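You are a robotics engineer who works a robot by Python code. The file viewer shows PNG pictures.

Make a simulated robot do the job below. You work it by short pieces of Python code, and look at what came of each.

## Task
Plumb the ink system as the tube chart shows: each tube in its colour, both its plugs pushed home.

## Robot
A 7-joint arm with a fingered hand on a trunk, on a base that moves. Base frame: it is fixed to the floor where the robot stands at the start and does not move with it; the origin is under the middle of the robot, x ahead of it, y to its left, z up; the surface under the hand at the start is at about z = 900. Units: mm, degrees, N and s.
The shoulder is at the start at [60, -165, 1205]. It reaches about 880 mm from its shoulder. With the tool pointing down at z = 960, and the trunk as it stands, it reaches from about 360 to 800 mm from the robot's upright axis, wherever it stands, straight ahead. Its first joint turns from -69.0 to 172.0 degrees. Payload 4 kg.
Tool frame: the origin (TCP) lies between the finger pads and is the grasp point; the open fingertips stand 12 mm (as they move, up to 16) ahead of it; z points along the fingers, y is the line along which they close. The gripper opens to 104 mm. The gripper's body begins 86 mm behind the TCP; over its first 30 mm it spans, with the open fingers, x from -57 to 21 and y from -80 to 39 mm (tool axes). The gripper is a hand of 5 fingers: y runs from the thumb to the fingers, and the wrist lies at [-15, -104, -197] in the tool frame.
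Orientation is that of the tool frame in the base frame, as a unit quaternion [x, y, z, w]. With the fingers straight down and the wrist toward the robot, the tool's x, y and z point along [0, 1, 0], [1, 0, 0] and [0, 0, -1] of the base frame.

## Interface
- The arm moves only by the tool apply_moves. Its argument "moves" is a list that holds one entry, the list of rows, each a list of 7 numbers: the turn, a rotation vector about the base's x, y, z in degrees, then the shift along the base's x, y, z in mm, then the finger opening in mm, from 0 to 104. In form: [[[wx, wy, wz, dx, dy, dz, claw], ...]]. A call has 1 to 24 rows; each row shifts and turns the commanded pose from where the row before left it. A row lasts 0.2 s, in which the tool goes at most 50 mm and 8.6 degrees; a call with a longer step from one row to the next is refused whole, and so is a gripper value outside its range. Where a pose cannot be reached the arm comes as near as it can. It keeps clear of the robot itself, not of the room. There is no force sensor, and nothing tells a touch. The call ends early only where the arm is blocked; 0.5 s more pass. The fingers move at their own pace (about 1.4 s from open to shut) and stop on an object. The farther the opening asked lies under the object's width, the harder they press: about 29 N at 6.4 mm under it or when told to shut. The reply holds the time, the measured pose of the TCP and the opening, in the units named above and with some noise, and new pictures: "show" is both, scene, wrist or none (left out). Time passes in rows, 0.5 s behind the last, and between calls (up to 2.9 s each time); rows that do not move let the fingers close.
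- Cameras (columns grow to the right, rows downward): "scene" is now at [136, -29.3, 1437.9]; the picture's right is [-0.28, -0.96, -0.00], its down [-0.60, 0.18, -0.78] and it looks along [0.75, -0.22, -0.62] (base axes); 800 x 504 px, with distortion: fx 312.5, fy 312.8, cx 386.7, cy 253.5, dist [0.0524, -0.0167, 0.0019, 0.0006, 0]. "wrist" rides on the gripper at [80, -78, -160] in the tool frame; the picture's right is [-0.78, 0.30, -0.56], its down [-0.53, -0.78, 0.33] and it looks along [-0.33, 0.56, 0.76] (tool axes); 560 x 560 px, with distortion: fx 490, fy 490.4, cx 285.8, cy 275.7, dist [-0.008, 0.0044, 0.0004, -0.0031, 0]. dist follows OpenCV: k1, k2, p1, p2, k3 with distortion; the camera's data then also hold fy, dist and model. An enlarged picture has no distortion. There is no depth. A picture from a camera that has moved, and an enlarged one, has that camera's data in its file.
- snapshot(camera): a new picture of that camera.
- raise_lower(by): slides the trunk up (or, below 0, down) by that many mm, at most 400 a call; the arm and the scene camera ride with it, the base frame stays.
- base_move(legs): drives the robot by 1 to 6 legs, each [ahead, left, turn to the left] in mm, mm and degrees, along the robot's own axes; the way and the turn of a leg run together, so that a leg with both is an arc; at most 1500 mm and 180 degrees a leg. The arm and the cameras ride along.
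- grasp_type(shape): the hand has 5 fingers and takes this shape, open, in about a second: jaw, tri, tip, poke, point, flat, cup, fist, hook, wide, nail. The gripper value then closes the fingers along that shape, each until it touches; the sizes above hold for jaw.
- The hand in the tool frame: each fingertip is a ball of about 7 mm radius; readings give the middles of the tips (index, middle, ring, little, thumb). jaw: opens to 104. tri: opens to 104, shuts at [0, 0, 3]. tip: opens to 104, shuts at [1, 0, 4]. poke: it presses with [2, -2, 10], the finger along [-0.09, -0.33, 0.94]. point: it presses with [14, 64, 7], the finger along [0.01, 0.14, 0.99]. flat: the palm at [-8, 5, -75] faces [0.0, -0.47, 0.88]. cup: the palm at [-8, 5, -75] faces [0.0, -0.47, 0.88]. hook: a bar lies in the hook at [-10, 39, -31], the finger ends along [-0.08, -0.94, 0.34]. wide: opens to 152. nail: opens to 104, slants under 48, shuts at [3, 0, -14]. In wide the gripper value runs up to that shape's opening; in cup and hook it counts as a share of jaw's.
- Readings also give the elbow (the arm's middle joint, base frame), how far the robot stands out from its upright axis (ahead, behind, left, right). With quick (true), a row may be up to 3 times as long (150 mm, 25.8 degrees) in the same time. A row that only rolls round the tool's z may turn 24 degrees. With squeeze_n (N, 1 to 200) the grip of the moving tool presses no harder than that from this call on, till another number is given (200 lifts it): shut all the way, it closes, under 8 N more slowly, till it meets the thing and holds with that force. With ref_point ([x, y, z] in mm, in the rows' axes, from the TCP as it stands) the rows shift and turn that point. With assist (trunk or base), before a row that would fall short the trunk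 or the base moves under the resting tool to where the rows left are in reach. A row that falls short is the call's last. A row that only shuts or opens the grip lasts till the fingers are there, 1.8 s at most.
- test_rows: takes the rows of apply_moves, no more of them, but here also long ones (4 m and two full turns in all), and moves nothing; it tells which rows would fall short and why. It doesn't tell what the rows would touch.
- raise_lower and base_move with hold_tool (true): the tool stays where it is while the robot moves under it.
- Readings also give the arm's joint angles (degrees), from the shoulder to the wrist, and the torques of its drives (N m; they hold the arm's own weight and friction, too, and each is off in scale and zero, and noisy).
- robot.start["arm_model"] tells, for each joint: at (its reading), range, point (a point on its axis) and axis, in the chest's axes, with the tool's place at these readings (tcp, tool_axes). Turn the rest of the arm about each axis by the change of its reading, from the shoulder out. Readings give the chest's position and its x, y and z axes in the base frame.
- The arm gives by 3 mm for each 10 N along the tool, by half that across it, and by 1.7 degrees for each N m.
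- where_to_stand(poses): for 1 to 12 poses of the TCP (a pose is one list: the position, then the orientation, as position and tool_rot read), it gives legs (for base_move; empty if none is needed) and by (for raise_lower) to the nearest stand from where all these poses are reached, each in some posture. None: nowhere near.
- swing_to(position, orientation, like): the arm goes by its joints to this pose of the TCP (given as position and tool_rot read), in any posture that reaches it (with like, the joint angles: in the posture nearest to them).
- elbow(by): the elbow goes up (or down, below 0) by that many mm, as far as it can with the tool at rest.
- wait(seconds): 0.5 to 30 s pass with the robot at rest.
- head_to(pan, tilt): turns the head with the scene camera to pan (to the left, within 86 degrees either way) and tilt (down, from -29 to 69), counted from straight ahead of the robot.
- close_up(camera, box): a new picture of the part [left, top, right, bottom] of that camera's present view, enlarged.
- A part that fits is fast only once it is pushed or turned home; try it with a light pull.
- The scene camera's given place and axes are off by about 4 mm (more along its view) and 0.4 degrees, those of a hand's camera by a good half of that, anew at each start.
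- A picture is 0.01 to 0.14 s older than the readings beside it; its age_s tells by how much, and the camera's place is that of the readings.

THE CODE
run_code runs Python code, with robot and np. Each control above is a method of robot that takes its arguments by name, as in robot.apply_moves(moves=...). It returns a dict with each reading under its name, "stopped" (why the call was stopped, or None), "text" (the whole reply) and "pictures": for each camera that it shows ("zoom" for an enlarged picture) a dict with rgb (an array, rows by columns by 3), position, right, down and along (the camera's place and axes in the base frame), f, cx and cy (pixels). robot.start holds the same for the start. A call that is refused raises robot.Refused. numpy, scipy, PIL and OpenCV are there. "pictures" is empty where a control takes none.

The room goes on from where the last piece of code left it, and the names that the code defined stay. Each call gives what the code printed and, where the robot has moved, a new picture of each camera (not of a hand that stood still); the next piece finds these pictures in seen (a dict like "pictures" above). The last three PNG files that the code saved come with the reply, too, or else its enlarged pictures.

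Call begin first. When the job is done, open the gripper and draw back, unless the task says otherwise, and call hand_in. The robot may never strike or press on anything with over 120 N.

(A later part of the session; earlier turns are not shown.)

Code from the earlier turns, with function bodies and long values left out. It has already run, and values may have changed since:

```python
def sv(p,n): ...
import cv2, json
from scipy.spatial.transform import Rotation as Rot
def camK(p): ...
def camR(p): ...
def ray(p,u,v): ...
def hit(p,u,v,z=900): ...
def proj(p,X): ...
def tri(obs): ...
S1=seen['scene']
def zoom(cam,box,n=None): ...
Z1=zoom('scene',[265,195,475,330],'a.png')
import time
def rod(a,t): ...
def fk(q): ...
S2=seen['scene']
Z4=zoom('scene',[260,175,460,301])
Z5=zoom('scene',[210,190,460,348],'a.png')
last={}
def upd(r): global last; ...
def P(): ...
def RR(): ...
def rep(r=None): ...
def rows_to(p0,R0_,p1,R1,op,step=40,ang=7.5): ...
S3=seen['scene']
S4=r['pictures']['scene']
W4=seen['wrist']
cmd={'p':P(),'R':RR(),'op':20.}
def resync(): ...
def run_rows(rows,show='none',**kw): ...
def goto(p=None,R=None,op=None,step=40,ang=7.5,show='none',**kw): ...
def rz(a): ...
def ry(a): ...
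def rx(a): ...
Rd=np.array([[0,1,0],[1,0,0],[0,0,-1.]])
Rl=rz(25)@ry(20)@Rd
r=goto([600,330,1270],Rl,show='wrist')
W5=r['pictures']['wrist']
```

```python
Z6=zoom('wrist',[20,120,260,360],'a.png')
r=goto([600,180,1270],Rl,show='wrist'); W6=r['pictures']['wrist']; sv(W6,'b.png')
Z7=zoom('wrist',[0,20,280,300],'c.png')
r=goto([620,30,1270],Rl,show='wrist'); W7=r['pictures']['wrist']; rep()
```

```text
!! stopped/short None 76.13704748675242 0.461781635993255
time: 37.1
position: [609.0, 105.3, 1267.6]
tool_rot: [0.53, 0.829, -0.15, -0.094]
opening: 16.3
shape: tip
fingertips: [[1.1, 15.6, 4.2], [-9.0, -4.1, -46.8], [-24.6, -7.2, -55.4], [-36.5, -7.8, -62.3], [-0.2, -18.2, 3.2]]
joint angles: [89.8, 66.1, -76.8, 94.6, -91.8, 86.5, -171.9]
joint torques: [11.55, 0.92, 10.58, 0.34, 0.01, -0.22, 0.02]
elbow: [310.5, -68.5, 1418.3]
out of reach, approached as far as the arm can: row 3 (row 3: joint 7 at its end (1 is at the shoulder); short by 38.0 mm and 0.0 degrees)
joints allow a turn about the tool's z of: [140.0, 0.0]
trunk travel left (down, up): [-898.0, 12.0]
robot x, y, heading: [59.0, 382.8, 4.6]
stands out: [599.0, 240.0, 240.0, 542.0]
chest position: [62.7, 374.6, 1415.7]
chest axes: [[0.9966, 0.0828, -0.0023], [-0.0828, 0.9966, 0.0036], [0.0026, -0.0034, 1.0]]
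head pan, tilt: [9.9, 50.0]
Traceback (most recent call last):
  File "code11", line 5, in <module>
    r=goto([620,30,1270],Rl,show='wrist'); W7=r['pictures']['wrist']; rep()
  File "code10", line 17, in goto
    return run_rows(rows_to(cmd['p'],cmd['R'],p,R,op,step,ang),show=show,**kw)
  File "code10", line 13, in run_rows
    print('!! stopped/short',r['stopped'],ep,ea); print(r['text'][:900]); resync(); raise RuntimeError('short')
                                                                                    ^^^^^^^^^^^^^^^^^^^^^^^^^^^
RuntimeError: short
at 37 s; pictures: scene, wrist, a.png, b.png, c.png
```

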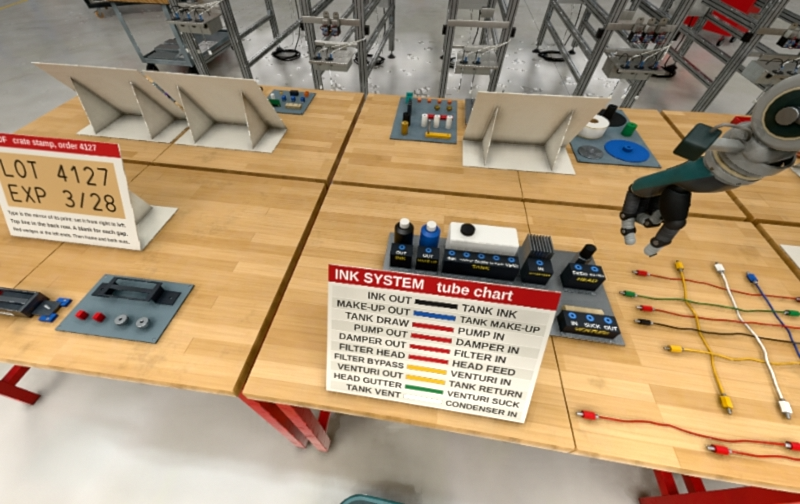

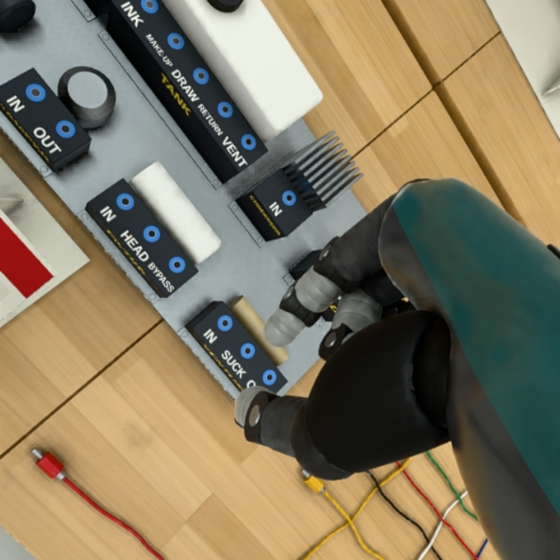

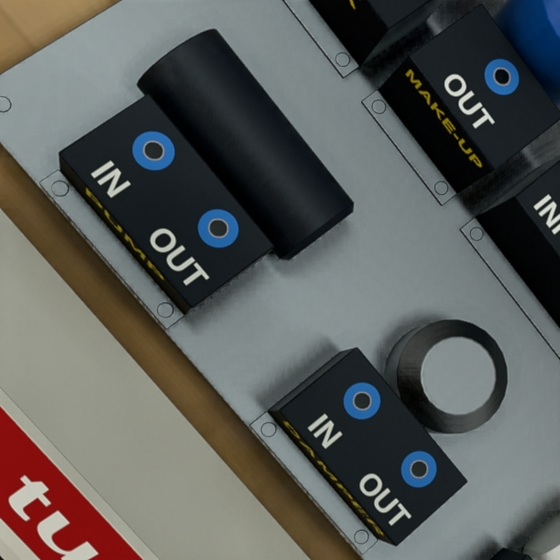

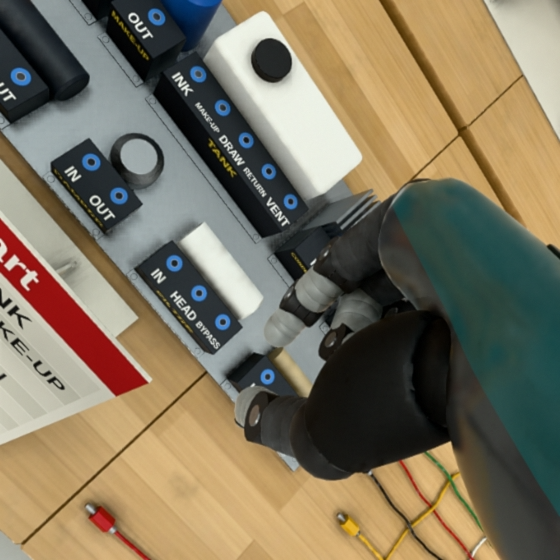

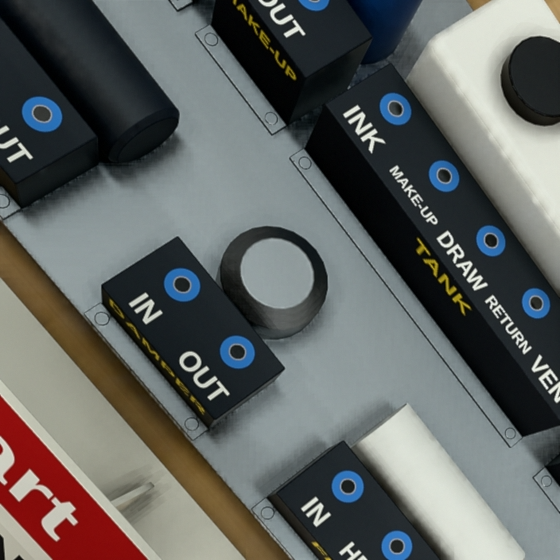

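```python
W7=seen['wrist']
def rings(p,minA=25):
    im=p['rgb'].astype(float); r_,g_,b_=im[...,0],im[...,1],im[...,2]
    m=((b_-r_>55)&(b_>105)&(g_>r_+15)).astype(np.uint8)
    cs,h=cv2.findContours(m,cv2.RETR_CCOMP,cv2.CHAIN_APPROX_NONE); out=[]
    for i,c in enumerate(cs):
        if h[0][i][3]!=-1 or len(c)<8: continue
        A=cv2.contourArea(c)
        if A<minA: continue
        (x,y),(a,b),t=cv2.fitEllipse(c)
        if abs(A/(np.pi*a*b/4)-1)>0.12 or h[0][i][2]==-1: continue
        if min(x,y)<max(a,b)/2+1 or x>im.shape[1]-max(a,b)/2-1 or y>im.shape[0]-max(a,b)/2-1: continue
        out.append((x,y,max(a,b)+1,min(a,b)+1))
    return out
views=dict(W4=W4,W5=W5,W6=W6,W7=W7,Z6=Z6,Z7=Z7,Z1=Z1,Z4=Z4,Z5=Z5)
for n,p in views.items():
    print(n,[(int(x),int(y),hit(p,x,y,950)[:2].round().astype(int).tolist()) for x,y,a,b in sorted(rings(p))])
```

```text
W4 [(37, 132, [788, 372]), (70, 153, [793, 331]), (83, 295, [654, 218]), (102, 173, [797, 290]), (115, 312, [659, 179]), (132, 192, [802, 250]), (146, 328, [663, 141]), (160, 210, [806, 209]), (203, 359, [672, 63]), (209, 241, [815, 135]), (230, 373, [676, 24]), (268, 279, [826, 36]), (453, 137, [1468, -207])]
W5 [(85, 184, [629, 475]), (113, 217, [633, 436]), (174, 291, [644, 343]), (189, 90, [771, 510]), (199, 320, [648, 304]), (234, 152, [780, 433]), (248, 379, [657, 222]), (271, 202, [787, 367]), (293, 232, [792, 326]), (349, 501, [679, 27]), (367, 523, [683, -12])]
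W6 [(20, 76, [634, 433]), (90, 161, [645, 341]), (118, 195, [649, 302]), (155, 16, [780, 438]), (173, 262, [658, 219]), (197, 73, [788, 372]), (198, 292, [663, 180]), (222, 107, [793, 331]), (222, 321, [667, 142]), (245, 140, [797, 290]), (267, 376, [676, 64]), (268, 171, [802, 249]), (290, 201, [806, 208])]
W7 [(35, 92, [645, 339]), (65, 128, [649, 300]), (124, 201, [658, 218]), (151, 233, [663, 178]), (175, 40, [793, 333]), (176, 264, [667, 139]), (200, 75, [797, 292]), (224, 109, [802, 251]), (224, 322, [676, 61]), (247, 350, [680, 22]), (248, 141, [806, 210]), (268, 376, [685, -16]), (288, 197, [815, 135])]
Z6 [(153, 150, [629, 475]), (217, 227, [633, 436]), (361, 400, [644, 343]), (418, 468, [648, 304]), (501, 76, [780, 433])]
Z7 [(41, 113, [634, 433]), (181, 284, [645, 341]), (236, 351, [649, 302]), (347, 486, [658, 219]), (394, 108, [788, 371]), (443, 175, [793, 331]), (490, 240, [797, 290]), (535, 302, [802, 249])]
Z1 [(94, 157, [776, 519]), (180, 166, [784, 442]), (256, 174, [791, 376]), (303, 180, [795, 335]), (350, 185, [799, 294]), (384, 339, [648, 216]), (398, 190, [803, 254]), (437, 346, [652, 177]), (446, 195, [808, 213]), (490, 352, [656, 138]), (535, 205, [815, 139]), (598, 366, [664, 59]), (652, 372, [668, 20]), (656, 218, [826, 41]), (707, 223, [830, 0]), (707, 379, [672, -19])]
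Z4 [(103, 157, [785, 443]), (188, 160, [792, 376]), (240, 163, [796, 335]), (292, 165, [800, 295]), (341, 329, [648, 216]), (345, 168, [805, 254]), (398, 170, [809, 213]), (398, 332, [653, 177]), (455, 335, [656, 138]), (494, 175, [817, 139]), (570, 341, [665, 59]), (624, 181, [827, 41]), (628, 344, [669, 20]), (677, 183, [831, 0]), (686, 347, [673, -19])]
Z5 [(202, 119, [775, 519]), (281, 128, [783, 442]), (351, 136, [790, 376]), (394, 141, [794, 335]), (438, 145, [798, 294]), (469, 293, [649, 216]), (482, 150, [802, 253]), (517, 299, [653, 177]), (526, 155, [807, 213]), (565, 305, [658, 137]), (608, 164, [814, 139]), (663, 317, [666, 59]), (714, 324, [670, 20]), (719, 176, [825, 40]), (764, 330, [674, -19]), (765, 182, [829, 0])]
at 37 s; pictures: none, as the robot has not moved
```

```python
guess=dict(INK_OUT=(773,514),MU_OUT=(781,437),T_INK=(788,372),T_MU=(793,331),T_DRAW=(797,291),T_RET=(802,250),T_VENT=(806,210),C_IN=(815,136),H_FEED=(826,39),H_GUT=(830,0),
 P_IN=(629,475),P_OUT=(633,435),D_IN=(645,341),D_OUT=(649,302),F_IN=(655,218),F_HEAD=(659,179),F_BYP=(663,140),V_IN=(672,61),V_SUCK=(676,22),V_OUT=(680,-16))
obs={k:[] for k in guess}
for n,p in views.items():
    for x,y,a,b in rings(p):
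        h=hit(p,x,y,950)[:2]; k=min(guess,key=lambda k:np.linalg.norm(h-guess[k]))
        if np.linalg.norm(h-guess[k])<14: obs[k].append((n,x,y,a))
PORT={}
for k,o in obs.items():
    X,res=tri([(views[n],x,y) for n,x,y,a in o]); PORT[k]=X
    print(k,X,len(o),res,np.round([a*np.dot(X-views[n]['position'],views[n]['along'])/views[n]['f'] for n,x,y,a in o],1))
```

```text
INK_OUT [763.7 507.9 963.9] 3 [1.8 1.  0.8] [18.1 17.4 17.4]
MU_OUT [772.9 433.1 963.3] 6 [1.2 1.2 1.6 1.6 1.1 1.3] [17.6 18.7 16.9 17.3 17.3 17.4]
T_INK [780.8 368.9 961.9] 7 [0.4 1.6 1.2 1.5 1.5 1.  1.3] [19.5 17.2 18.3 17.6 17.3 17.4 17.2]
T_MU [785.9 329.1 961.1] 8 [0.6 1.7 1.1 1.2 1.4 1.8 1.2 1.6] [18.6 16.9 17.9 18.8 17.3 16.9 17.  17. ]
T_DRAW [792.1 290.  958.3] 7 [1.  1.2 0.9 1.4 1.5 1.2 1.3] [18.  17.3 18.3 17.1 16.9 17.  16.8]
T_RET [796.7 249.9 958. ] 7 [0.8 1.2 0.9 1.5 1.5 1.2 1.3] [17.8 17.4 17.9 17.  17.  16.9 16.8]
T_VENT [801.2 209.9 957.8] 6 [1.  1.5 1.3 1.4 1.  1.3] [17.9 17.7 17.9 17.  17.1 17.2]
C_IN [809.1 136.9 957.5] 5 [1.3 2.  1.3 0.9 1.1] [17.3 17.3 17.  16.8 17.1]
H_FEED [817.3  40.2 959.2] 4 [1.9 0.9 0.4 0.8] [17.4 17.5 17.  17.4]
H_GUT [816.1   0.5 963.9] 3 [0.4 0.3 0.3] [17.2 17.2 17.4]
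P_IN [ 549.7  395.5 1447.4] 2 [0. 0.] [0. 0.]
P_OUT [635.3 436.6 941.1] 4 [0.4 0.3 0.4 0.4] [18.  19.9 17.3 19.2]
D_IN [645.9 342.4 941.4] 5 [0.6 0.3 0.3 0.5 0.4] [17.1 18.3 19.4 16.3 17.8]
D_OUT [650.3 302.7 941.6] 5 [0.5 0.4 0.2 0.5 0.4] [17.  18.  19.1 16.4 17.5]
F_IN [660.1 219.  936.3] 8 [0.6 2.  1.4 1.1 1.6 2.  1.7 1.9] [18.5 17.7 17.9 18.4 16.8 17.  17.1 17.3]
F_HEAD [665.3 179.5 934. ] 6 [1.3 1.7 1.2 1.5 1.3 1.5] [17.7 17.9 18.1 17.1 17.1 17. ]
F_BYP [669.8 139.5 933.7] 6 [1.2 1.8 1.5 1.6 1.4 1.6] [17.5 17.8 17.8 17.2 17.  17.2]
V_IN [678.6  59.3 933.8] 6 [1.3 1.9 1.9 1.8 1.5 1.8] [17.4 18.2 18.2 17.5 17.  17.5]
V_SUCK [681.6  19.3 935.9] 6 [1.1 2.2 2.4 1.9 1.6 1.9] [17.9 18.9 18.1 17.4 17.2 17.5]
V_OUT [685.9 -20.5 935.6] 5 [2.4 2.8 1.9 1.4 1.7] [18.9 18.6 17.6 17.3 17.9]
at 37 s; pictures: none, as the robot has not moved
```

```python
TH=6.0
Uv=np.array([np.cos(np.radians(TH)),np.sin(np.radians(TH)),0]);Vv=np.array([-Uv[1],Uv[0],0]);Zv=np.array([0,0,1.])
def uv(X): X=np.array(X,float); return X@np.array([Uv,Vv,Zv]).T
def xy(u,v,z): return u*Uv+v*Vv+z*Zv
r=goto([600,130,1290],rz(-10)@ry(10)@Rd,show='wrist'); rep(); W8=r['pictures']['wrist']
Z8=zoom('wrist',[0,0,300,300],'a.png')
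r=upd(robot.base_move(legs=[[0,-480,0]])); resync(); rep(); print(r['robot x, y, heading'],r['chest position'])
r=robot.head_to(pan=-10,tilt=52)
```

```text
t 38.6 pos [598.0, 130.7, 1293.6] q [0.764, 0.64, -0.051, -0.063] op 16.3 J [91.9, 69.1, -74.8, 109.9, -106.4, 89.6, -126.4] el [294.7, -77.5, 1415.2] stopped None
t 42.5 pos [644.0, -330.6, 1294.7] q [0.759, 0.646, -0.052, -0.063] op 16.3 J [92.0, 68.9, -74.8, 109.8, -106.3, 89.7, -126.6] el [345.6, -543.1, 1417.9] stopped None
[100.3, -87.2, 5.2] [103.7, -93.0, 1408.5]
at 44 s; pictures: scene, wrist, a.png
```

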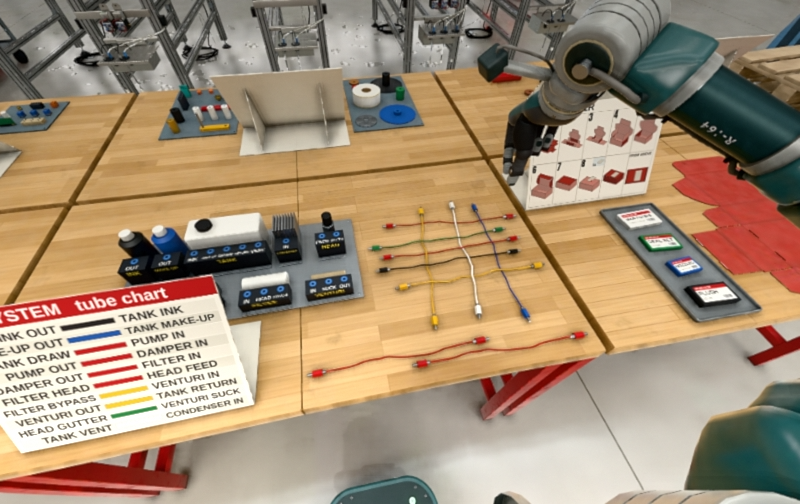

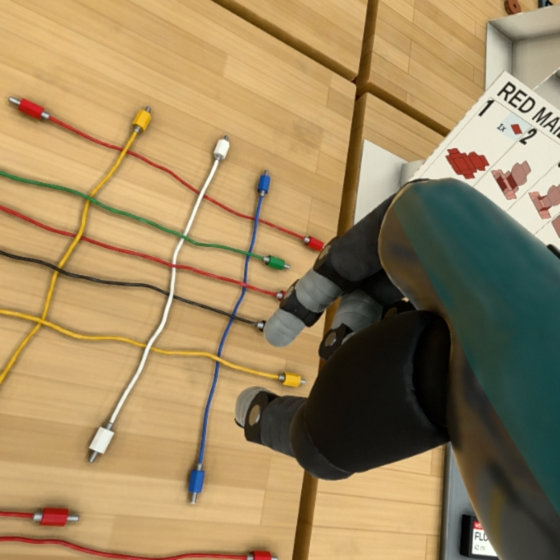

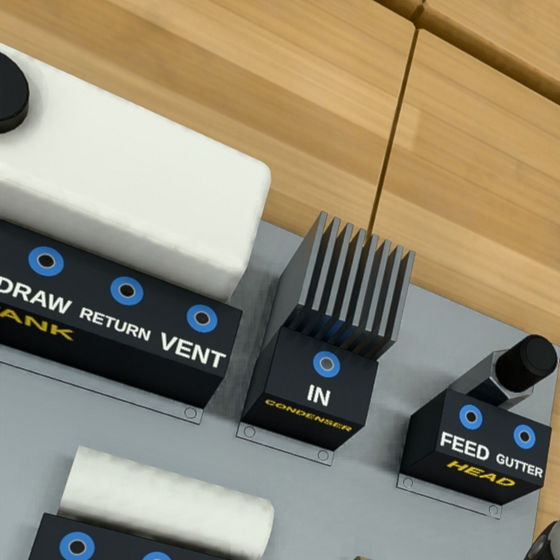

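```python
W9=seen['wrist'];S5=seen['scene']
Z9=zoom('wrist',[20,130,280,390],'a.png')
Z10=zoom('wrist',[20,460,113,553],'b.png')
Z11=zoom('scene',[365,195,555,335],'c.png')
Z12=zoom('scene',[110,190,375,330])
```

```text
at 44 s; pictures: a.png, b.png, c.png
```

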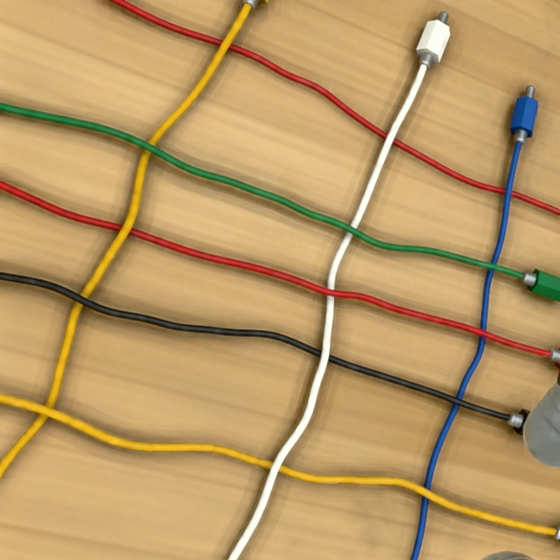

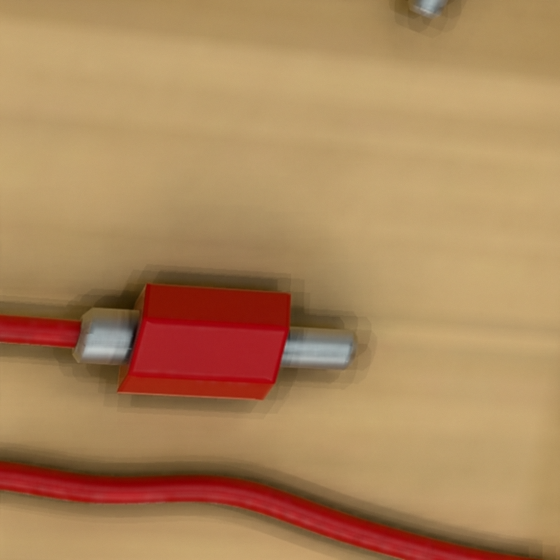

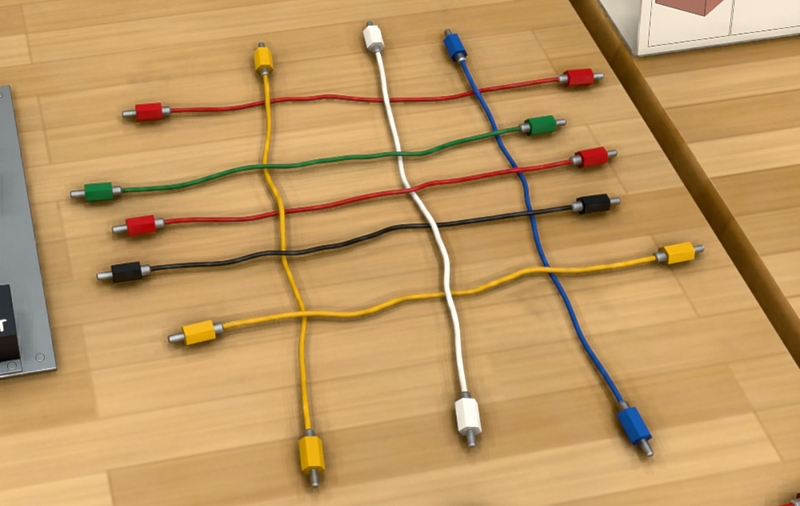

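```python
for n,o in dict(inkcap=[(Z5,204,39),(W5,239,45)],bluecap=[(Z5,285,47),(W5,286,112)],tankcap=[(Z5,397,58),(W5,344,194),(W6,272,59)],tankFR=[(Z5,549,108),(Z8,245,270),(W6,312,197)],tankBR=[(Z5,552,63),(Z8,269,170),(W6,361,160)],
   dome=[(Z6,458,373),(Z7,277,272),(W7,83,88)],nozzle=[(Z5,750,112),(Z8,529,360)],finBR=[(Z5,653,84),(Z8,415,252)],finBL=[(Z5,586,78),(Z8,323,213)],
   chartTR=[(S4,564,288),(S5,213,273),(W6,152,381),(Z5,450,216)],chartTL=[(S4,328,261),(S3,141,234),(S1,175,236)],footR=[(S5,261,321),(W5,213,427),(W7,89,261)],plateFL=[(W5,5,161),(W5,5,161)]).items():
    if n=='plateFL': print(n,uv(hit(W5,5,161,903))); continue
    X,res=tri(o); print(n,uv(X),res)
print('plug',[uv(hit(Z10,*a,908)) for a in [(75,335),(133,338),(280,345),(356,350),(220,289),(195,395),(320,328),(317,367),(30,316),(30,344)]])
for n,a,b in [('redfar',(148,111),(578,77)),('green',(98,191),(541,124)),('redmid',(141,225),(592,157)),('black',(126,272),(594,203)),('yh',(199,332),(679,252)),('yv',(312,453),(263,60)),('white',(467,415),(373,38)),('blue',(634,424),(454,46))]:
    A,B=hit(Z11,*a,908),hit(Z11,*b,908); print(n,uv(A),uv(B),np.linalg.norm(A-B))
for n,a,b in [('red1',(318,373),(480,340)),('red2',(421,363),(578,335))]:
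    A,B=hit(S5,*a,908),hit(S5,*b,908); print(n,uv(A),uv(B),np.linalg.norm(A-B))
print({k:uv(v) for k,v in PORT.items()})
print('tank block back edge',uv(hit(Z8,241,311,959)),uv(hit(Z8,202,318,959)),uv(hit(Z8,224,371,959)))
print('table',[uv(hit(S5,*a)) for a in [(604,352),(303,410),(0,480),(488,158),(297,180)]])
```

```text
inkcap [ 855.   423.8 1023.8] [0.2 0.2]
bluecap [ 857.7  349.9 1021.4] [0.1 0.1]
tankcap [ 863.5  249.3 1016.4] [0.  0.3 0.3]
tankFR [831.9 113.1 998.9] [7.  3.7 9.4]
tankBR [901.7 115.4 995.2] [0.9 1.2 1.3]
dome [718.4 254.4 943.2] [0.8 1.7 2. ]
nozzle [ 852.9  -62.8 1002.3] [2.8 2.8]
finBR [899.3  21.4 984.3] [1.1 1.1]
finBL [894.3  81.9 988.6] [1.9 1.9]
chartTR [ 580.   122.6 1161.3] [3.6 3.1 1.9 0.8]
chartTL [ 572.6  542.1 1163.4] [1.8 2.1 0.4]
footR [619.2 123.7 902.9] [2.4 1.6 0.9]
plateFL [637.5 472.1 903. ]
plug [array([ 474.4, -374.4,  908. ]), array([ 474.6, -382.8,  908. ]), array([ 475.3, -404.9,  908. ]), array([ 475.5, -416.8,  908. ]), array([ 482.7, -393.5,  908. ]), array([ 467.2, -394.3,  908. ]), array([ 478.3, -410.3,  908. ]), array([ 472.6, -411.5,  908. ]), array([ 476.5, -367.2,  908. ]), array([ 472.6, -368.4,  908. ])]
redfar [ 869.3 -246.   908. ] [ 839.6 -623.9  908. ] 379.0396273947365
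green [ 790.3 -189.9  908. ] [ 793.2 -570.1  908. ] 380.2595266892005
redmid [ 750.  -217.7  908. ] [ 750.8 -596.9  908. ] 379.2269254486893
black [ 707.8 -198.2  908. ] [ 705.1 -578.1  908. ] 379.8794735530262
yh [ 645.1 -241.6  908. ] [ 647.7 -622.1  908. ] 380.5569755880851
yv [ 536.4 -296.8  908. ] [ 911.  -357.9  908. ] 379.5815622335326
white [ 544.4 -411.1  908. ] [ 919.9 -462.5  908. ] 379.0067015586917
blue [ 516.6 -522.5  908. ] [ 896.6 -530.8  908. ] 380.0807434598025
red1 [463.   -8.1 908. ] [ 469.6 -387.6  908. ] 379.5090555791242
red2 [ 442.1 -237.5  908. ] [ 442.2 -617.4  908. ] 379.91033383084067
{'INK_OUT': array([812.6, 425.3, 963.9]), 'MU_OUT': array([813.9, 350. , 963.3]), 'T_INK': array([815.1, 285.2, 961.9]), 'T_MU': array([816. , 245.1, 961.1]), 'T_DRAW': array([818.1, 205.6, 958.3]), 'T_RET': array([818.5, 165.3, 958. ]), 'T_VENT': array([818.7, 125. , 957.8]), 'C_IN': array([818.9,  51.6, 957.5]), 'H_FEED': array([817. , -45.5, 959.2]), 'H_GUT': array([811.7, -84.8, 963.9]), 'P_IN': array([ 588. ,  335.9, 1447.4]), 'P_OUT': array([677.4, 367.8, 941.1]), 'D_IN': array([678.1, 273. , 941.4]), 'D_OUT': array([678.4, 233. , 941.6]), 'F_IN': array([679.4, 148.8, 936.3]), 'F_HEAD': array([680.4, 109. , 934. ]), 'F_BYP': array([680.8,  68.7, 933.7]), 'V_IN': array([681.1, -12. , 933.8]), 'V_SUCK': array([679.9, -52.1, 935.9]), 'V_OUT': array([680. , -92. , 935.6])}
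tank block back edge [832.1 105.6 959. ] [819.3 124.5 959. ] [793.2 105.4 959. ]
table [array([ 397.5, -657.7,  900. ]), array([396.9,  26.8, 900. ]), array([386.6, 572.1, 900. ]), array([1148.9, -678.7,  900. ]), array([1153.7,   34.2,  900. ])]
at 44 s; pictures: none, as the robot has not moved
```

```python
src=r'''
import numpy as np
from scipy.spatial.transform import Rotation as Rot
Sh=np.array([58.,-161.,0.6]); La=np.array([20.4,0,-340.]); Lb=np.array([-19.8,0,-320.]); Wt=np.array([-15,-104.4,-197.3])
Rt0=np.array([[0,0.799,-0.602],[1,0,0],[0,-0.602,-0.799]]); Rt0=Rot.from_matrix(Rt0).as_matrix()
JR=np.array([[-66.0, 170.0], [-23.0, 147.0], [-147.0, 147.0], [2.0, 144.0], [-164.0, 164.0], [-115.0, 115.0], [-172.0, 172.0]])
def _ry(a): c,s=np.cos(a),np.sin(a); return np.array([[c,0,s],[0,1,0],[-s,0,c]])
_q4=np.radians(np.arange(8,145,0.25)); _d4=np.array([np.linalg.norm(La+_ry(-q)@Lb) for q in _q4])
SW=np.arange(-30,181,5.)
def ik_all(p,R,sw=SW):
    """chest frame; returns q (n,2,7), elbow(n,3), wrist. swivel 0 = elbow down, 90 = out to the right, 180 = up"""
    W=p+R@Wt; d=W-Sh; D=np.linalg.norm(d)
    if D>_d4[0] or D<_d4[-1]: return None
    q4=np.interp(-D,-_d4,_q4); w0=La+_ry(-q4)@Lb; n0=w0/np.linalg.norm(w0); e0=La-n0*(La@n0); e0/=np.linalg.norm(e0)
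    n=d/D; dn=np.array([0,0,-1.])+n*n[2]; dn/=np.linalg.norm(dn); rt=np.cross(n,-dn)
    s=np.radians(np.atleast_1d(sw)); e=np.cos(s)[:,None]*dn+np.sin(s)[:,None]*rt
    B0=np.array([n0,e0,np.cross(n0,e0)]); B=np.stack([np.broadcast_to(n,e.shape),e,np.cross(n,e)],2); R3=B@B0
    a=-Rot.from_matrix(R3).as_euler('YXZ',degrees=True)
    alt=np.stack([a[:,0]+180,180-a[:,1],a[:,2]+180],1); alt=(alt+180)%360-180
    def mg(x): return np.minimum(x-JR[:3,0],JR[:3,1]-x).min(1)
    a=np.where((mg(alt)>mg(a)+20)[:,None],alt,a)
    R4=R3@_ry(-q4); Rw=R4.transpose(0,2,1)@R@Rt0.T
    b=-Rot.from_matrix(Rw).as_euler('ZYZ',degrees=True)   # j6<=0
    b2=np.stack([b[:,0]+180,-b[:,1],b[:,2]+180],1); b2=(b2+180)%360-180
    q=np.stack([np.c_[a,np.full(len(a),np.degrees(q4)),b],np.c_[a,np.full(len(a),np.degrees(q4)),b2]],1)
    return q,Sh+R3@La,W
def jm(q): return np.minimum(q-JR[:,0],JR[:,1]-q).min(-1)
def hand_spheres(op=16):
    h=op/2
    return np.array([[1,h+7,3,7],[3,h+13,-20,9],[5,h+20,-45,10],[8,25,-85,15],[0,-h-7,2,7],[0,-h-18,-20,11],[0,-42,-55,18],[0,-40,-90,24],
     [-9,-4,-47,8],[-25,-7,-55,8],[-37,-8,-62,8],[-10,22,-38,10],[-27,20,-45,10],[-43,14,-52,10],[-15,8,-100,30],[-42,8,-92,17],[-15,-35,-115,38],[-15,-65,-145,42],[-15,-104,-197,62],
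     [83,-83,-167,30],[55,-85,-175,18]],float)
BOX=[(400,1160,-700,1400,800,900),(637,915,-125,472,900,904),(792,833,105,305,900,961),(833,903,110,298,900,1000),(848,878,234,264,1000,1017),
 (790,833,322,378,900,961),(790,833,397,453,900,961),(833,882,325,375,900,1005),(833,882,400,450,900,1005),(845,869,338,362,1000,1024),(845,869,412,436,1000,1024),
 (792,833,21,82,900,961),(833,899,21,82,900,990),(792,833,-105,-25,900,961),(838,868,-80,-48,900,1004),
 (652,693,347,427,900,940),(693,732,335,435,900,942),(652,693,213,293,900,940),(695,742,230,278,900,946),(652,693,48,169,900,938),(693,725,58,160,900,938),(652,693,-112,8,900,938),(693,712,-100,-4,900,925)]
BOX=np.array(BOX,float)
def dbox(X,B=None):
    B=BOX if B is None else B
    lo=B[:,0::2];hi=B[:,1::2]; d=np.maximum(np.maximum(lo-X[...,None,:],X[...,None,:]-hi),0); return np.linalg.norm(d,axis=-1).min(-1)
def dchart(X):
    # solid wedge: face from (425,900) to (582,1165), back from (582,1165) to (600,900), v 120..545
    A=np.array([[425,900],[582,1165],[600,900.]]); p=X[...,[0,2]]; best=np.full(X.shape[:-1],1e9); ins=np.ones(X.shape[:-1],bool)
    for i in range(3):
        a,b=A[i],A[(i+1)%3]; t=np.clip(((p-a)@(b-a))/((b-a)@(b-a)),0,1); best=np.minimum(best,np.linalg.norm(p-a-t[...,None]*(b-a),axis=-1))
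        ins&=((b-a)[0]*(p-a)[...,1]-(b-a)[1]*(p-a)[...,0])<=0
    best=np.where(ins,0,best); dv=np.maximum(np.maximum(120-X[...,1],X[...,1]-545),0); return np.hypot(best,dv)
def denv(X): return np.minimum(dbox(X),dchart(X))
'''
open('kin.py','w').write(src); exec(src)
import warnings; warnings.filterwarnings('ignore')
RT=rz(TH)   # table -> base
def Rins(yh,a):  # table frame; plug down, tool y heading yh
    return rz(yh)@rx(-(90-a))@Rd
def Rpick(yh,a): # plug horizontal, pointing to heading yh+90
    return rz(yh)@rx(a)@Rd
a=45; d=np.array([np.cos(np.radians(a)),0,np.sin(np.radians(a))])
print(Rins(0,a)@d,Rpick(0,a)@d)
C=np.array(last['chest axes']).T; q,E,W=ik_all(C.T@(P()-last['chest position']),C.T@RR())
i=np.argmin(np.linalg.norm(E@C.T+last['chest position']-last['elbow'],axis=1)); print(SW[i],q[i],last['joint angles'])
def evalpose(p,R,base,br=0,op=16):
    # all in the table frame; base=(u,v,heading,chest z)
    C=rz(base[2]); c=np.array([base[0],base[1],base[3]]); o=ik_all(C.T@(p-c),C.T@R)
    if o is None: return None
    q,E,W=o; q=q[:,br]; E=E@C.T+c; W=C@W+c; S=C@Sh+c
    t=np.linspace(0,1,9)[None,:,None]
    cl=np.minimum((denv(E[:,None]*(1-t)+W*t)-50).min(1),(denv(E[:,None]*(1-t)+S*t)-62).min(1))
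    return q,cl,E
def handclear(p,R,op=16):
    H=hand_spheres(op); return denv(H[:,:3]@R.T+p)-H[:,3]
def best_base(p,R,br=0,us=(150,),vs=range(-400,900,50),zs=(1200,1300,1400),hs=(0,)):
    out=[]
    for u in us:
      for v in vs:
        for z in zs:
          for h in hs:
            o=evalpose(p,R,(u,v,h,z),br)
            if o is None: continue
            q,cl,E=o; sc=np.minimum(np.minimum(jm(q),cl/2),np.abs(q[:,5])); ok=sc>8; i=np.argmax(sc)
            out.append((sc[i],ok.sum(),(u,v,h,z),SW[ok].min() if ok.any() else None,SW[ok].max() if ok.any() else None,q[i].round(),round(cl[i])))
    out.sort(key=lambda x:(-x[1],-x[0])); return out
PU={k:uv(v) for k,v in PORT.items()}; PU['P_IN']=np.array([677,408,940.])
for k,yhs in [('INK_OUT',(70,90,110)),('T_DRAW',(70,90,110)),('P_IN',(0,140,180,210,330)),('D_IN',(140,180,210)),('F_HEAD',(90,130,180)),('H_FEED',(60,90,120))]:
    for yh in yhs:
        R=Rins(yh,45); p=PU[k]+[0,0,13]; hc=handclear(p,R)
        for br in (0,1):
            o=best_base(p,R,br)
            if o and o[0][1]: print(k,yh,'hand',hc.min().round(),hc.argmin(),'br',br,*o[0])
```

```text
[ 0.  0. -1.] [0. 1. 0.]
80.0 [[  91.9   69.   -74.8  109.1   73.7  -89.2   52.6]
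 [  91.9   69.   -74.8  109.1 -106.3   89.2 -127.4]] [92.0, 68.9, -74.8, 109.8, -106.3, 89.7, -126.6]
INK_OUT 90 hand 6.0 0 br 0 9.04020138118856 1 (150, 350, 0, 1400) 130.0 130.0 [  85.   10. -137.   70.  -42.  -14.   93.] 18
INK_OUT 90 hand 6.0 0 br 1 9.04020138118856 1 (150, 350, 0, 1400) 130.0 130.0 [  85.   10. -137.   70.  138.   14.  -87.] 18
INK_OUT 110 hand 6.0 0 br 0 11.668580536475105 1 (150, 250, 0, 1300) 130.0 130.0 [  93.    3. -133.   64. -152.  -13. -160.] 26
INK_OUT 110 hand 6.0 0 br 1 15.775077896474713 5 (150, 350, 0, 1400) 110.0 130.0 [  81.   13. -130.   59.   28.   19.    5.] 32
T_DRAW 90 hand 1.0 0 br 0 26.117741074119472 27 (150, 0, 0, 1200) 10.0 140.0 [  89.    6. -103.   73.   56.  -28.  -14.] 52
T_DRAW 90 hand 1.0 0 br 1 24.937356360063596 20 (150, 0, 0, 1200) 15.0 140.0 [  72.    6.  -76.   73. -132.   43.  147.] 50
T_DRAW 110 hand 1.0 0 br 0 40.32277992387283 25 (150, 100, 0, 1300) -10.0 110.0 [ 57.  17. -64.  69.  85. -42. -96.] 89
T_DRAW 110 hand 1.0 0 br 1 40.32277992387283 30 (150, 100, 0, 1300) -10.0 135.0 [ 57.  17. -64.  69. -95.  42.  84.] 89
P_IN 180 hand 3.0 4 br 1 9.380382644093906 2 (150, 400, 0, 1400) 130.0 135.0 [  73.    7. -137.   31.   -6.   88.  -15.] 19
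D_IN 140 hand 1.0 4 br 0 19.058847056543037 19 (150, 0, 0, 1200) 20.0 110.0 [  88.    6. -104.   75.  137.  -32. -116.] 38
D_IN 140 hand 1.0 4 br 1 19.058847056543037 25 (150, 0, 0, 1200) 20.0 140.0 [  88.    6. -104.   75.  -43.   32.   64.] 38
D_IN 180 hand 0.0 4 br 0 17.8865848382036 15 (150, 50, 0, 1200) 30.0 100.0 [  77.   -5.  -80.   39.  128.  -91. -154.] 58
D_IN 180 hand 0.0 4 br 1 21.62172441446926 22 (150, 100, 0, 1300) 30.0 135.0 [ 72.  -1. -91.  36. -46.  88.  14.] 46
F_HEAD 90 hand -1.0 14 br 0 32.70688472710074 30 (150, 150, 0, 1400) -20.0 125.0 [   2.   11.  -13.   99.   45.  -53. -100.] 65
F_HEAD 90 hand -1.0 14 br 1 32.70688472710074 32 (150, 350, 0, 1400) -25.0 130.0 [   1.   30.    1.   90. -103.   57.   60.] 65
F_HEAD 130 hand -1.0 0 br 0 35.29385293669324 27 (150, 150, 0, 1400) -25.0 105.0 [  24.   28.  -33.   78.   90.  -68. -137.] 109
F_HEAD 130 hand -1.0 0 br 1 54.55413382727188 32 (150, 150, 0, 1400) -25.0 130.0 [ 31.  35. -48.  78. -79.  58.  42.] 109
F_HEAD 180 hand -1.0 0 br 0 18.97395313471274 15 (150, -100, 0, 1200) 30.0 100.0 [  73.   -4.  -71.   40.  119.  -94. -152.] 61
F_HEAD 180 hand -1.0 0 br 1 16.091714932971 26 (150, 50, 0, 1400) 10.0 135.0 [ 58.  -0. -64.  18. -77.  99.  -4.] 61
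H_FEED 60 hand 1.0 0 br 0 43.01158531463181 33 (150, 200, 0, 1400) -30.0 130.0 [ 19.  20.  -7.  79.  39. -43. -81.] 134
H_FEED 60 hand 1.0 0 br 1 36.22316115699986 36 (150, 450, 0, 1400) -30.0 145.0 [ 35.  37.  -2.  38. -97.  48.  52.] 75
H_FEED 90 hand 1.0 0 br 0 44.505669874138455 30 (150, 50, 0, 1400) -30.0 130.0 [  29.   22.  -26.   72.   66.  -47. -104.] 138
H_FEED 90 hand 1.0 0 br 1 25.926256652448643 36 (150, 350, 0, 1400) -30.0 145.0 [  47.   24.   38.   28. -137.   80.   24.] 97
H_FEED 120 hand 1.0 0 br 0 47.81321011673924 28 (150, 0, 0, 1300) -30.0 105.0 [  49.   27.  -43.   65.   96.  -65. -124.] 137
H_FEED 120 hand 1.0 0 br 1 8.674830121282609 36 (150, 200, 0, 1400) -30.0 145.0 [  59.   18.   37.   11. -150.   89.    8.] 137
at 44 s; pictures: none, as the robot has not moved
```

```python
def Rins2(yh,a,s): return rz(yh)@rx(-s*(90-a))@Rd
def Rpick2(yh,a,s): return rz(yh)@rx(s*a)@Rd   # plug heading yh+90*s
t0=time.time()
for k,yhs in [('INK_OUT',(70,90,110)),('T_INK',(80,100)),('P_IN',(150,170,190,210)),('D_IN',(140,170))]:
    for yh in yhs:
        R=Rins(yh,45); p=PU[k]+[0,0,13]; hc=handclear(p,R)
        for br in (0,1):
            o=best_base(p,R,br,us=(160,),hs=(0,25,50),zs=(1250,1400),vs=range(-200,800,75))
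            o.sort(key=lambda x:-(x[0]+x[1]))
            if o and o[0][1]: print(k,yh,'hand',np.delete(hc,[0,4]).min().round(),'br',br,round(o[0][0]),*o[0][1:])
print(time.time()-t0)
for h in (0,45,90,135,180,225,270,315):
    R=Rpick(h-90,42); p=np.array([650,-250,912.])
    for br in (0,1):
        o=best_base(p,R,br,us=(160,),hs=(0,25),zs=(1200,1400),vs=range(-600,400,100)); o.sort(key=lambda x:-(x[0]+x[1]))
        if o and o[0][1]: print('pick',h,'br',br,round(o[0][0]),*o[0][1:])
```

```text
INK_OUT 70 hand -3.0 br 0 11 8 (160, 100, 50, 1400) 95.0 130.0 [  77.   38. -119.   76.   14.  -51.   56.] 21
INK_OUT 70 hand -3.0 br 1 10 8 (160, 25, 50, 1250) 95.0 130.0 [  88.   36. -109.   77. -148.   59. -145.] 20
INK_OUT 90 hand 15.0 br 0 21 12 (160, 25, 50, 1250) 70.0 125.0 [  96.   41. -122.   83.   31.  -36.   30.] 42
INK_OUT 90 hand 15.0 br 1 21 7 (160, 475, 50, 1400) 135.0 165.0 [-42. 101. -27.  98. 108.  36. -66.] 41
INK_OUT 110 hand 14.0 br 0 27 15 (160, 25, 50, 1250) 55.0 125.0 [ 73.  50. -86.  80.  56. -27. -29.] 54
INK_OUT 110 hand 14.0 br 1 29 12 (160, 400, 50, 1250) 120.0 180.0 [-11. 118. -45. 106.  70.  29. -31.] 60
T_INK 80 hand 6.0 br 0 16 16 (160, -125, 50, 1250) 55.0 130.0 [  88.   38. -109.   78.   31.  -49.   28.] 32
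T_INK 80 hand 6.0 br 1 16 9 (160, -125, 50, 1250) 90.0 130.0 [  91.   37. -115.   78. -147.   47. -148.] 32
T_INK 100 hand 16.0 br 0 33 23 (160, -125, 50, 1250) 15.0 125.0 [ 74.  47. -87.  80.  40. -35.  -7.] 65
T_INK 100 hand 16.0 br 1 23 18 (160, 175, 50, 1250) 55.0 165.0 [-32. 124. -21. 111. 122.  25. -66.] 55
P_IN 150 hand 14.0 br 0 25 12 (160, 25, 50, 1250) 55.0 110.0 [  73.   57.  -91.   90.  123.  -28. -111.] 50
P_IN 150 hand 14.0 br 1 24 16 (160, -50, 50, 1250) 55.0 130.0 [  81.   44. -101.   77.  -46.   25.   64.] 49
P_IN 170 hand 14.0 br 0 32 13 (160, 25, 50, 1250) 45.0 105.0 [  65.   51.  -76.   75.  130.  -55. -135.] 63
P_IN 170 hand 14.0 br 1 37 15 (160, 100, 50, 1400) 65.0 135.0 [  67.   51. -109.   67.  -13.   46.    7.] 75
P_IN 190 hand 14.0 br 0 20 12 (160, 25, 50, 1250) 50.0 105.0 [  67.   41.  -72.   55.  131.  -81. -152.] 41
P_IN 190 hand 14.0 br 1 24 17 (160, 25, 50, 1250) 50.0 130.0 [  87.   39. -117.   55.  -15.   72.   14.] 48
P_IN 210 hand -18.0 br 0 15 11 (160, 475, 50, 1400) 95.0 145.0 [ 21.  74. -57.  59. 128. -98. 153.] 30
P_IN 210 hand -18.0 br 1 15 12 (160, 400, 50, 1400) 90.0 145.0 [ 23.  66. -49.  60. -59. 100. -17.] 30
D_IN 140 hand 9.0 br 0 20 26 (160, -200, 50, 1250) -10.0 115.0 [ 43.  29. -35.  80.  67. -53. -86.] 40
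D_IN 140 hand 9.0 br 1 20 31 (160, -200, 50, 1400) -15.0 135.0 [ 40.  26. -48.  61. -95.  34.  72.] 40
D_IN 170 hand 12.0 br 0 39 27 (160, -200, 50, 1250) -30.0 100.0 [  54.   26.  -36.   56.   95.  -74. -129.] 78
D_IN 170 hand 12.0 br 1 39 33 (160, -200, 50, 1250) -30.0 130.0 [ 54.  26. -36.  56. -85.  74.  51.] 78
5.5775306224823
pick 0 br 0 49 26 (160, 200, 0, 1400) -30.0 135.0 [ -9.  26.   5.  91. -19. -51. 120.] 99
pick 0 br 1 30 16 (160, -100, 0, 1400) -20.0 120.0 [ -2.   8. -29.  96. 134.  81. -42.] 99
pick 45 br 0 49 38 (160, 300, 25, 1400) -30.0 180.0 [ -1.  29.  92.  53.  53. -64. -24.] 99
pick 45 br 1 46 43 (160, 300, 25, 1400) -30.0 180.0 [-11.  80. -79.  53.  94.  46.  91.] 99
pick 90 br 0 46 35 (160, 100, 25, 1400) -30.0 170.0 [-19.  30.  50.  66.  90. -69. -33.] 99
pick 90 br 1 48 41 (160, 100, 25, 1400) -30.0 170.0 [  0.  83. -74.  66.  51.  48.  85.] 99
pick 135 br 0 49 31 (160, -400, 25, 1400) -30.0 135.0 [ 15.  29. -26.  78.  82. -50. -12.] 99
pick 135 br 1 49 34 (160, -100, 0, 1400) -25.0 140.0 [ 55.  43. -94.  56. -29.  54. 122.] 99
pick 180 br 0 40 20 (160, -500, 25, 1200) 10.0 105.0 [ 68.  25. -74.  58. 124. -75. -30.] 99
pick 180 br 1 43 27 (160, -300, 25, 1400) 10.0 140.0 [  59.   36. -102.   45.  -30.   72.  111.] 99
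pick 225 br 0 17 10 (160, -100, 25, 1400) 100.0 145.0 [  64.   32. -130.   30.  145.  -98. -112.] 97
pick 225 br 1 17 10 (160, -100, 25, 1400) 100.0 145.0 [  64.   32. -130.   30.  -35.   98.   68.] 97
pick 270 br 0 23 14 (160, 200, 25, 1400) 85.0 150.0 [  52.   60. -105.   48.   84.  -91. -146.] 45
pick 270 br 1 20 31 (160, 300, 25, 1400) -30.0 165.0 [ 32.  37.  50.  22. 125.  90.  -7.] 42
pick 315 br 0 32 26 (160, 200, 25, 1400) -30.0 145.0 [ -1.   9.  42.  85. -45. -79. 138.] 64
pick 315 br 1 32 22 (160, 300, 0, 1400) -30.0 140.0 [ 19.  10.  26.  65. 128.  68. -46.] 64
at 44 s; pictures: none, as the robot has not moved
```

```python
print(S2['position'],S2['along'])
for z in (200,300,400): print(z,[hit(S2,*a,z) for a in [(385,354),(352,356),(338,372),(418,356),(432,372)]])
print('legs',[uv(hit(S2,*a,0)) for a in [(498,296),(517,293),(222,326),(240,323)]],[uv(hit(S5,*a,0)) for a in [(484,418),(505,412)]],[uv(hit(S4,*a,0)) for a in [(300,450),(326,450)]])
print('left table edge',[uv(hit(S4,*a)) for a in [(242,392),(331,183),(232,388)]])
for pu,h in [((800,700),90),((900,680),70),((950,650),50),((800,640),60),((740,670),80)]:
    R=Rpick(h-90,42); p=np.array([*pu,912.]); hc=handclear(p,R)
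    for br in (0,1):
        o=best_base(p,R,br,us=(160,),hs=(0,25,50),zs=(1200,1400),vs=range(100,1100,100)); o.sort(key=lambda x:-(x[0]+x[1]))
        if o and o[0][1]: print('pick',pu,h,'hand',hc[[6,7,16,17,18,19]].round(),'br',br,round(o[0][0]),*o[0][1:])
```

```text
[ 108.9   -5.6 1596.6] [ 0.4  0.  -0.9]
200 [array([192.4,   6.5, 200. ]), array([184.8, 146. , 200. ]), array([122.8, 201.4, 200. ]), array([ 184.6, -132.9,  200. ]), array([ 122.6, -188.3,  200. ])]
300 [array([186.5,   5.6, 300. ]), array([179.4, 135.2, 300. ]), array([121.8, 186.6, 300. ]), array([ 179.2, -123.8,  300. ]), array([ 121.6, -175.2,  300. ])]
400 [array([180.5,   4.8, 400. ]), array([174. , 124.3, 400. ]), array([120.8, 171.8, 400. ]), array([ 173.8, -114.7,  400. ]), array([ 120.6, -162.1,  400. ])]
legs [array([ 427.4, -622.4,    0. ]), array([ 433.2, -722.4,    0. ]), array([426.3, 777.9,   0. ]), array([430.9, 691.4,   0. ])] [array([ 435.4, -609.5,    0. ]), array([ 442.4, -714.3,    0. ])] [array([406.4, 793.6,   0. ]), array([422.5, 681.2,   0. ])]
left table edge [array([390.8, 721.3, 900. ]), array([1127.3,  725.1,  900. ]), array([395.7, 746.5, 900. ])]
pick (800, 700) 90 hand [ 35.  55.  49.  68.  45. 137.] br 0 22 30 (160, 1000, 50, 1400) -30.0 180.0 [  6.  42. 119.  35.  27. -85. -52.] 44
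pick (800, 700) 90 hand [ 35.  55.  49.  68.  45. 137.] br 1 21 34 (160, 1000, 50, 1400) -30.0 180.0 [   3.   41.  112.   35. -143.   83.  131.] 42
pick (900, 680) 70 hand [ 35.  55.  49.  68.  86. 162.] br 0 44 30 (160, 900, 50, 1400) -30.0 180.0 [ 20.  30. 100.  50.  30. -63. -29.] 89
pick (900, 680) 70 hand [ 35.  55.  49.  68.  86. 162.] br 1 41 14 (160, 1000, 50, 1200) 115.0 180.0 [ -1. 106. -89.  63.  81.  46. 112.] 87
pick (950, 650) 50 hand [ 35.  55.  49.  68.  86. 162.] br 0 43 35 (160, 900, 50, 1400) -30.0 180.0 [ 22.  31.  95.  46.  25. -43. -12.] 99
pick (950, 650) 50 hand [ 35.  55.  49.  68.  86. 162.] br 1 30 31 (160, 1000, 50, 1200) 15.0 180.0 [-14. 106. -75.  62.  97.  30. 113.] 99
at 44 s; pictures: none, as the robot has not moved
```

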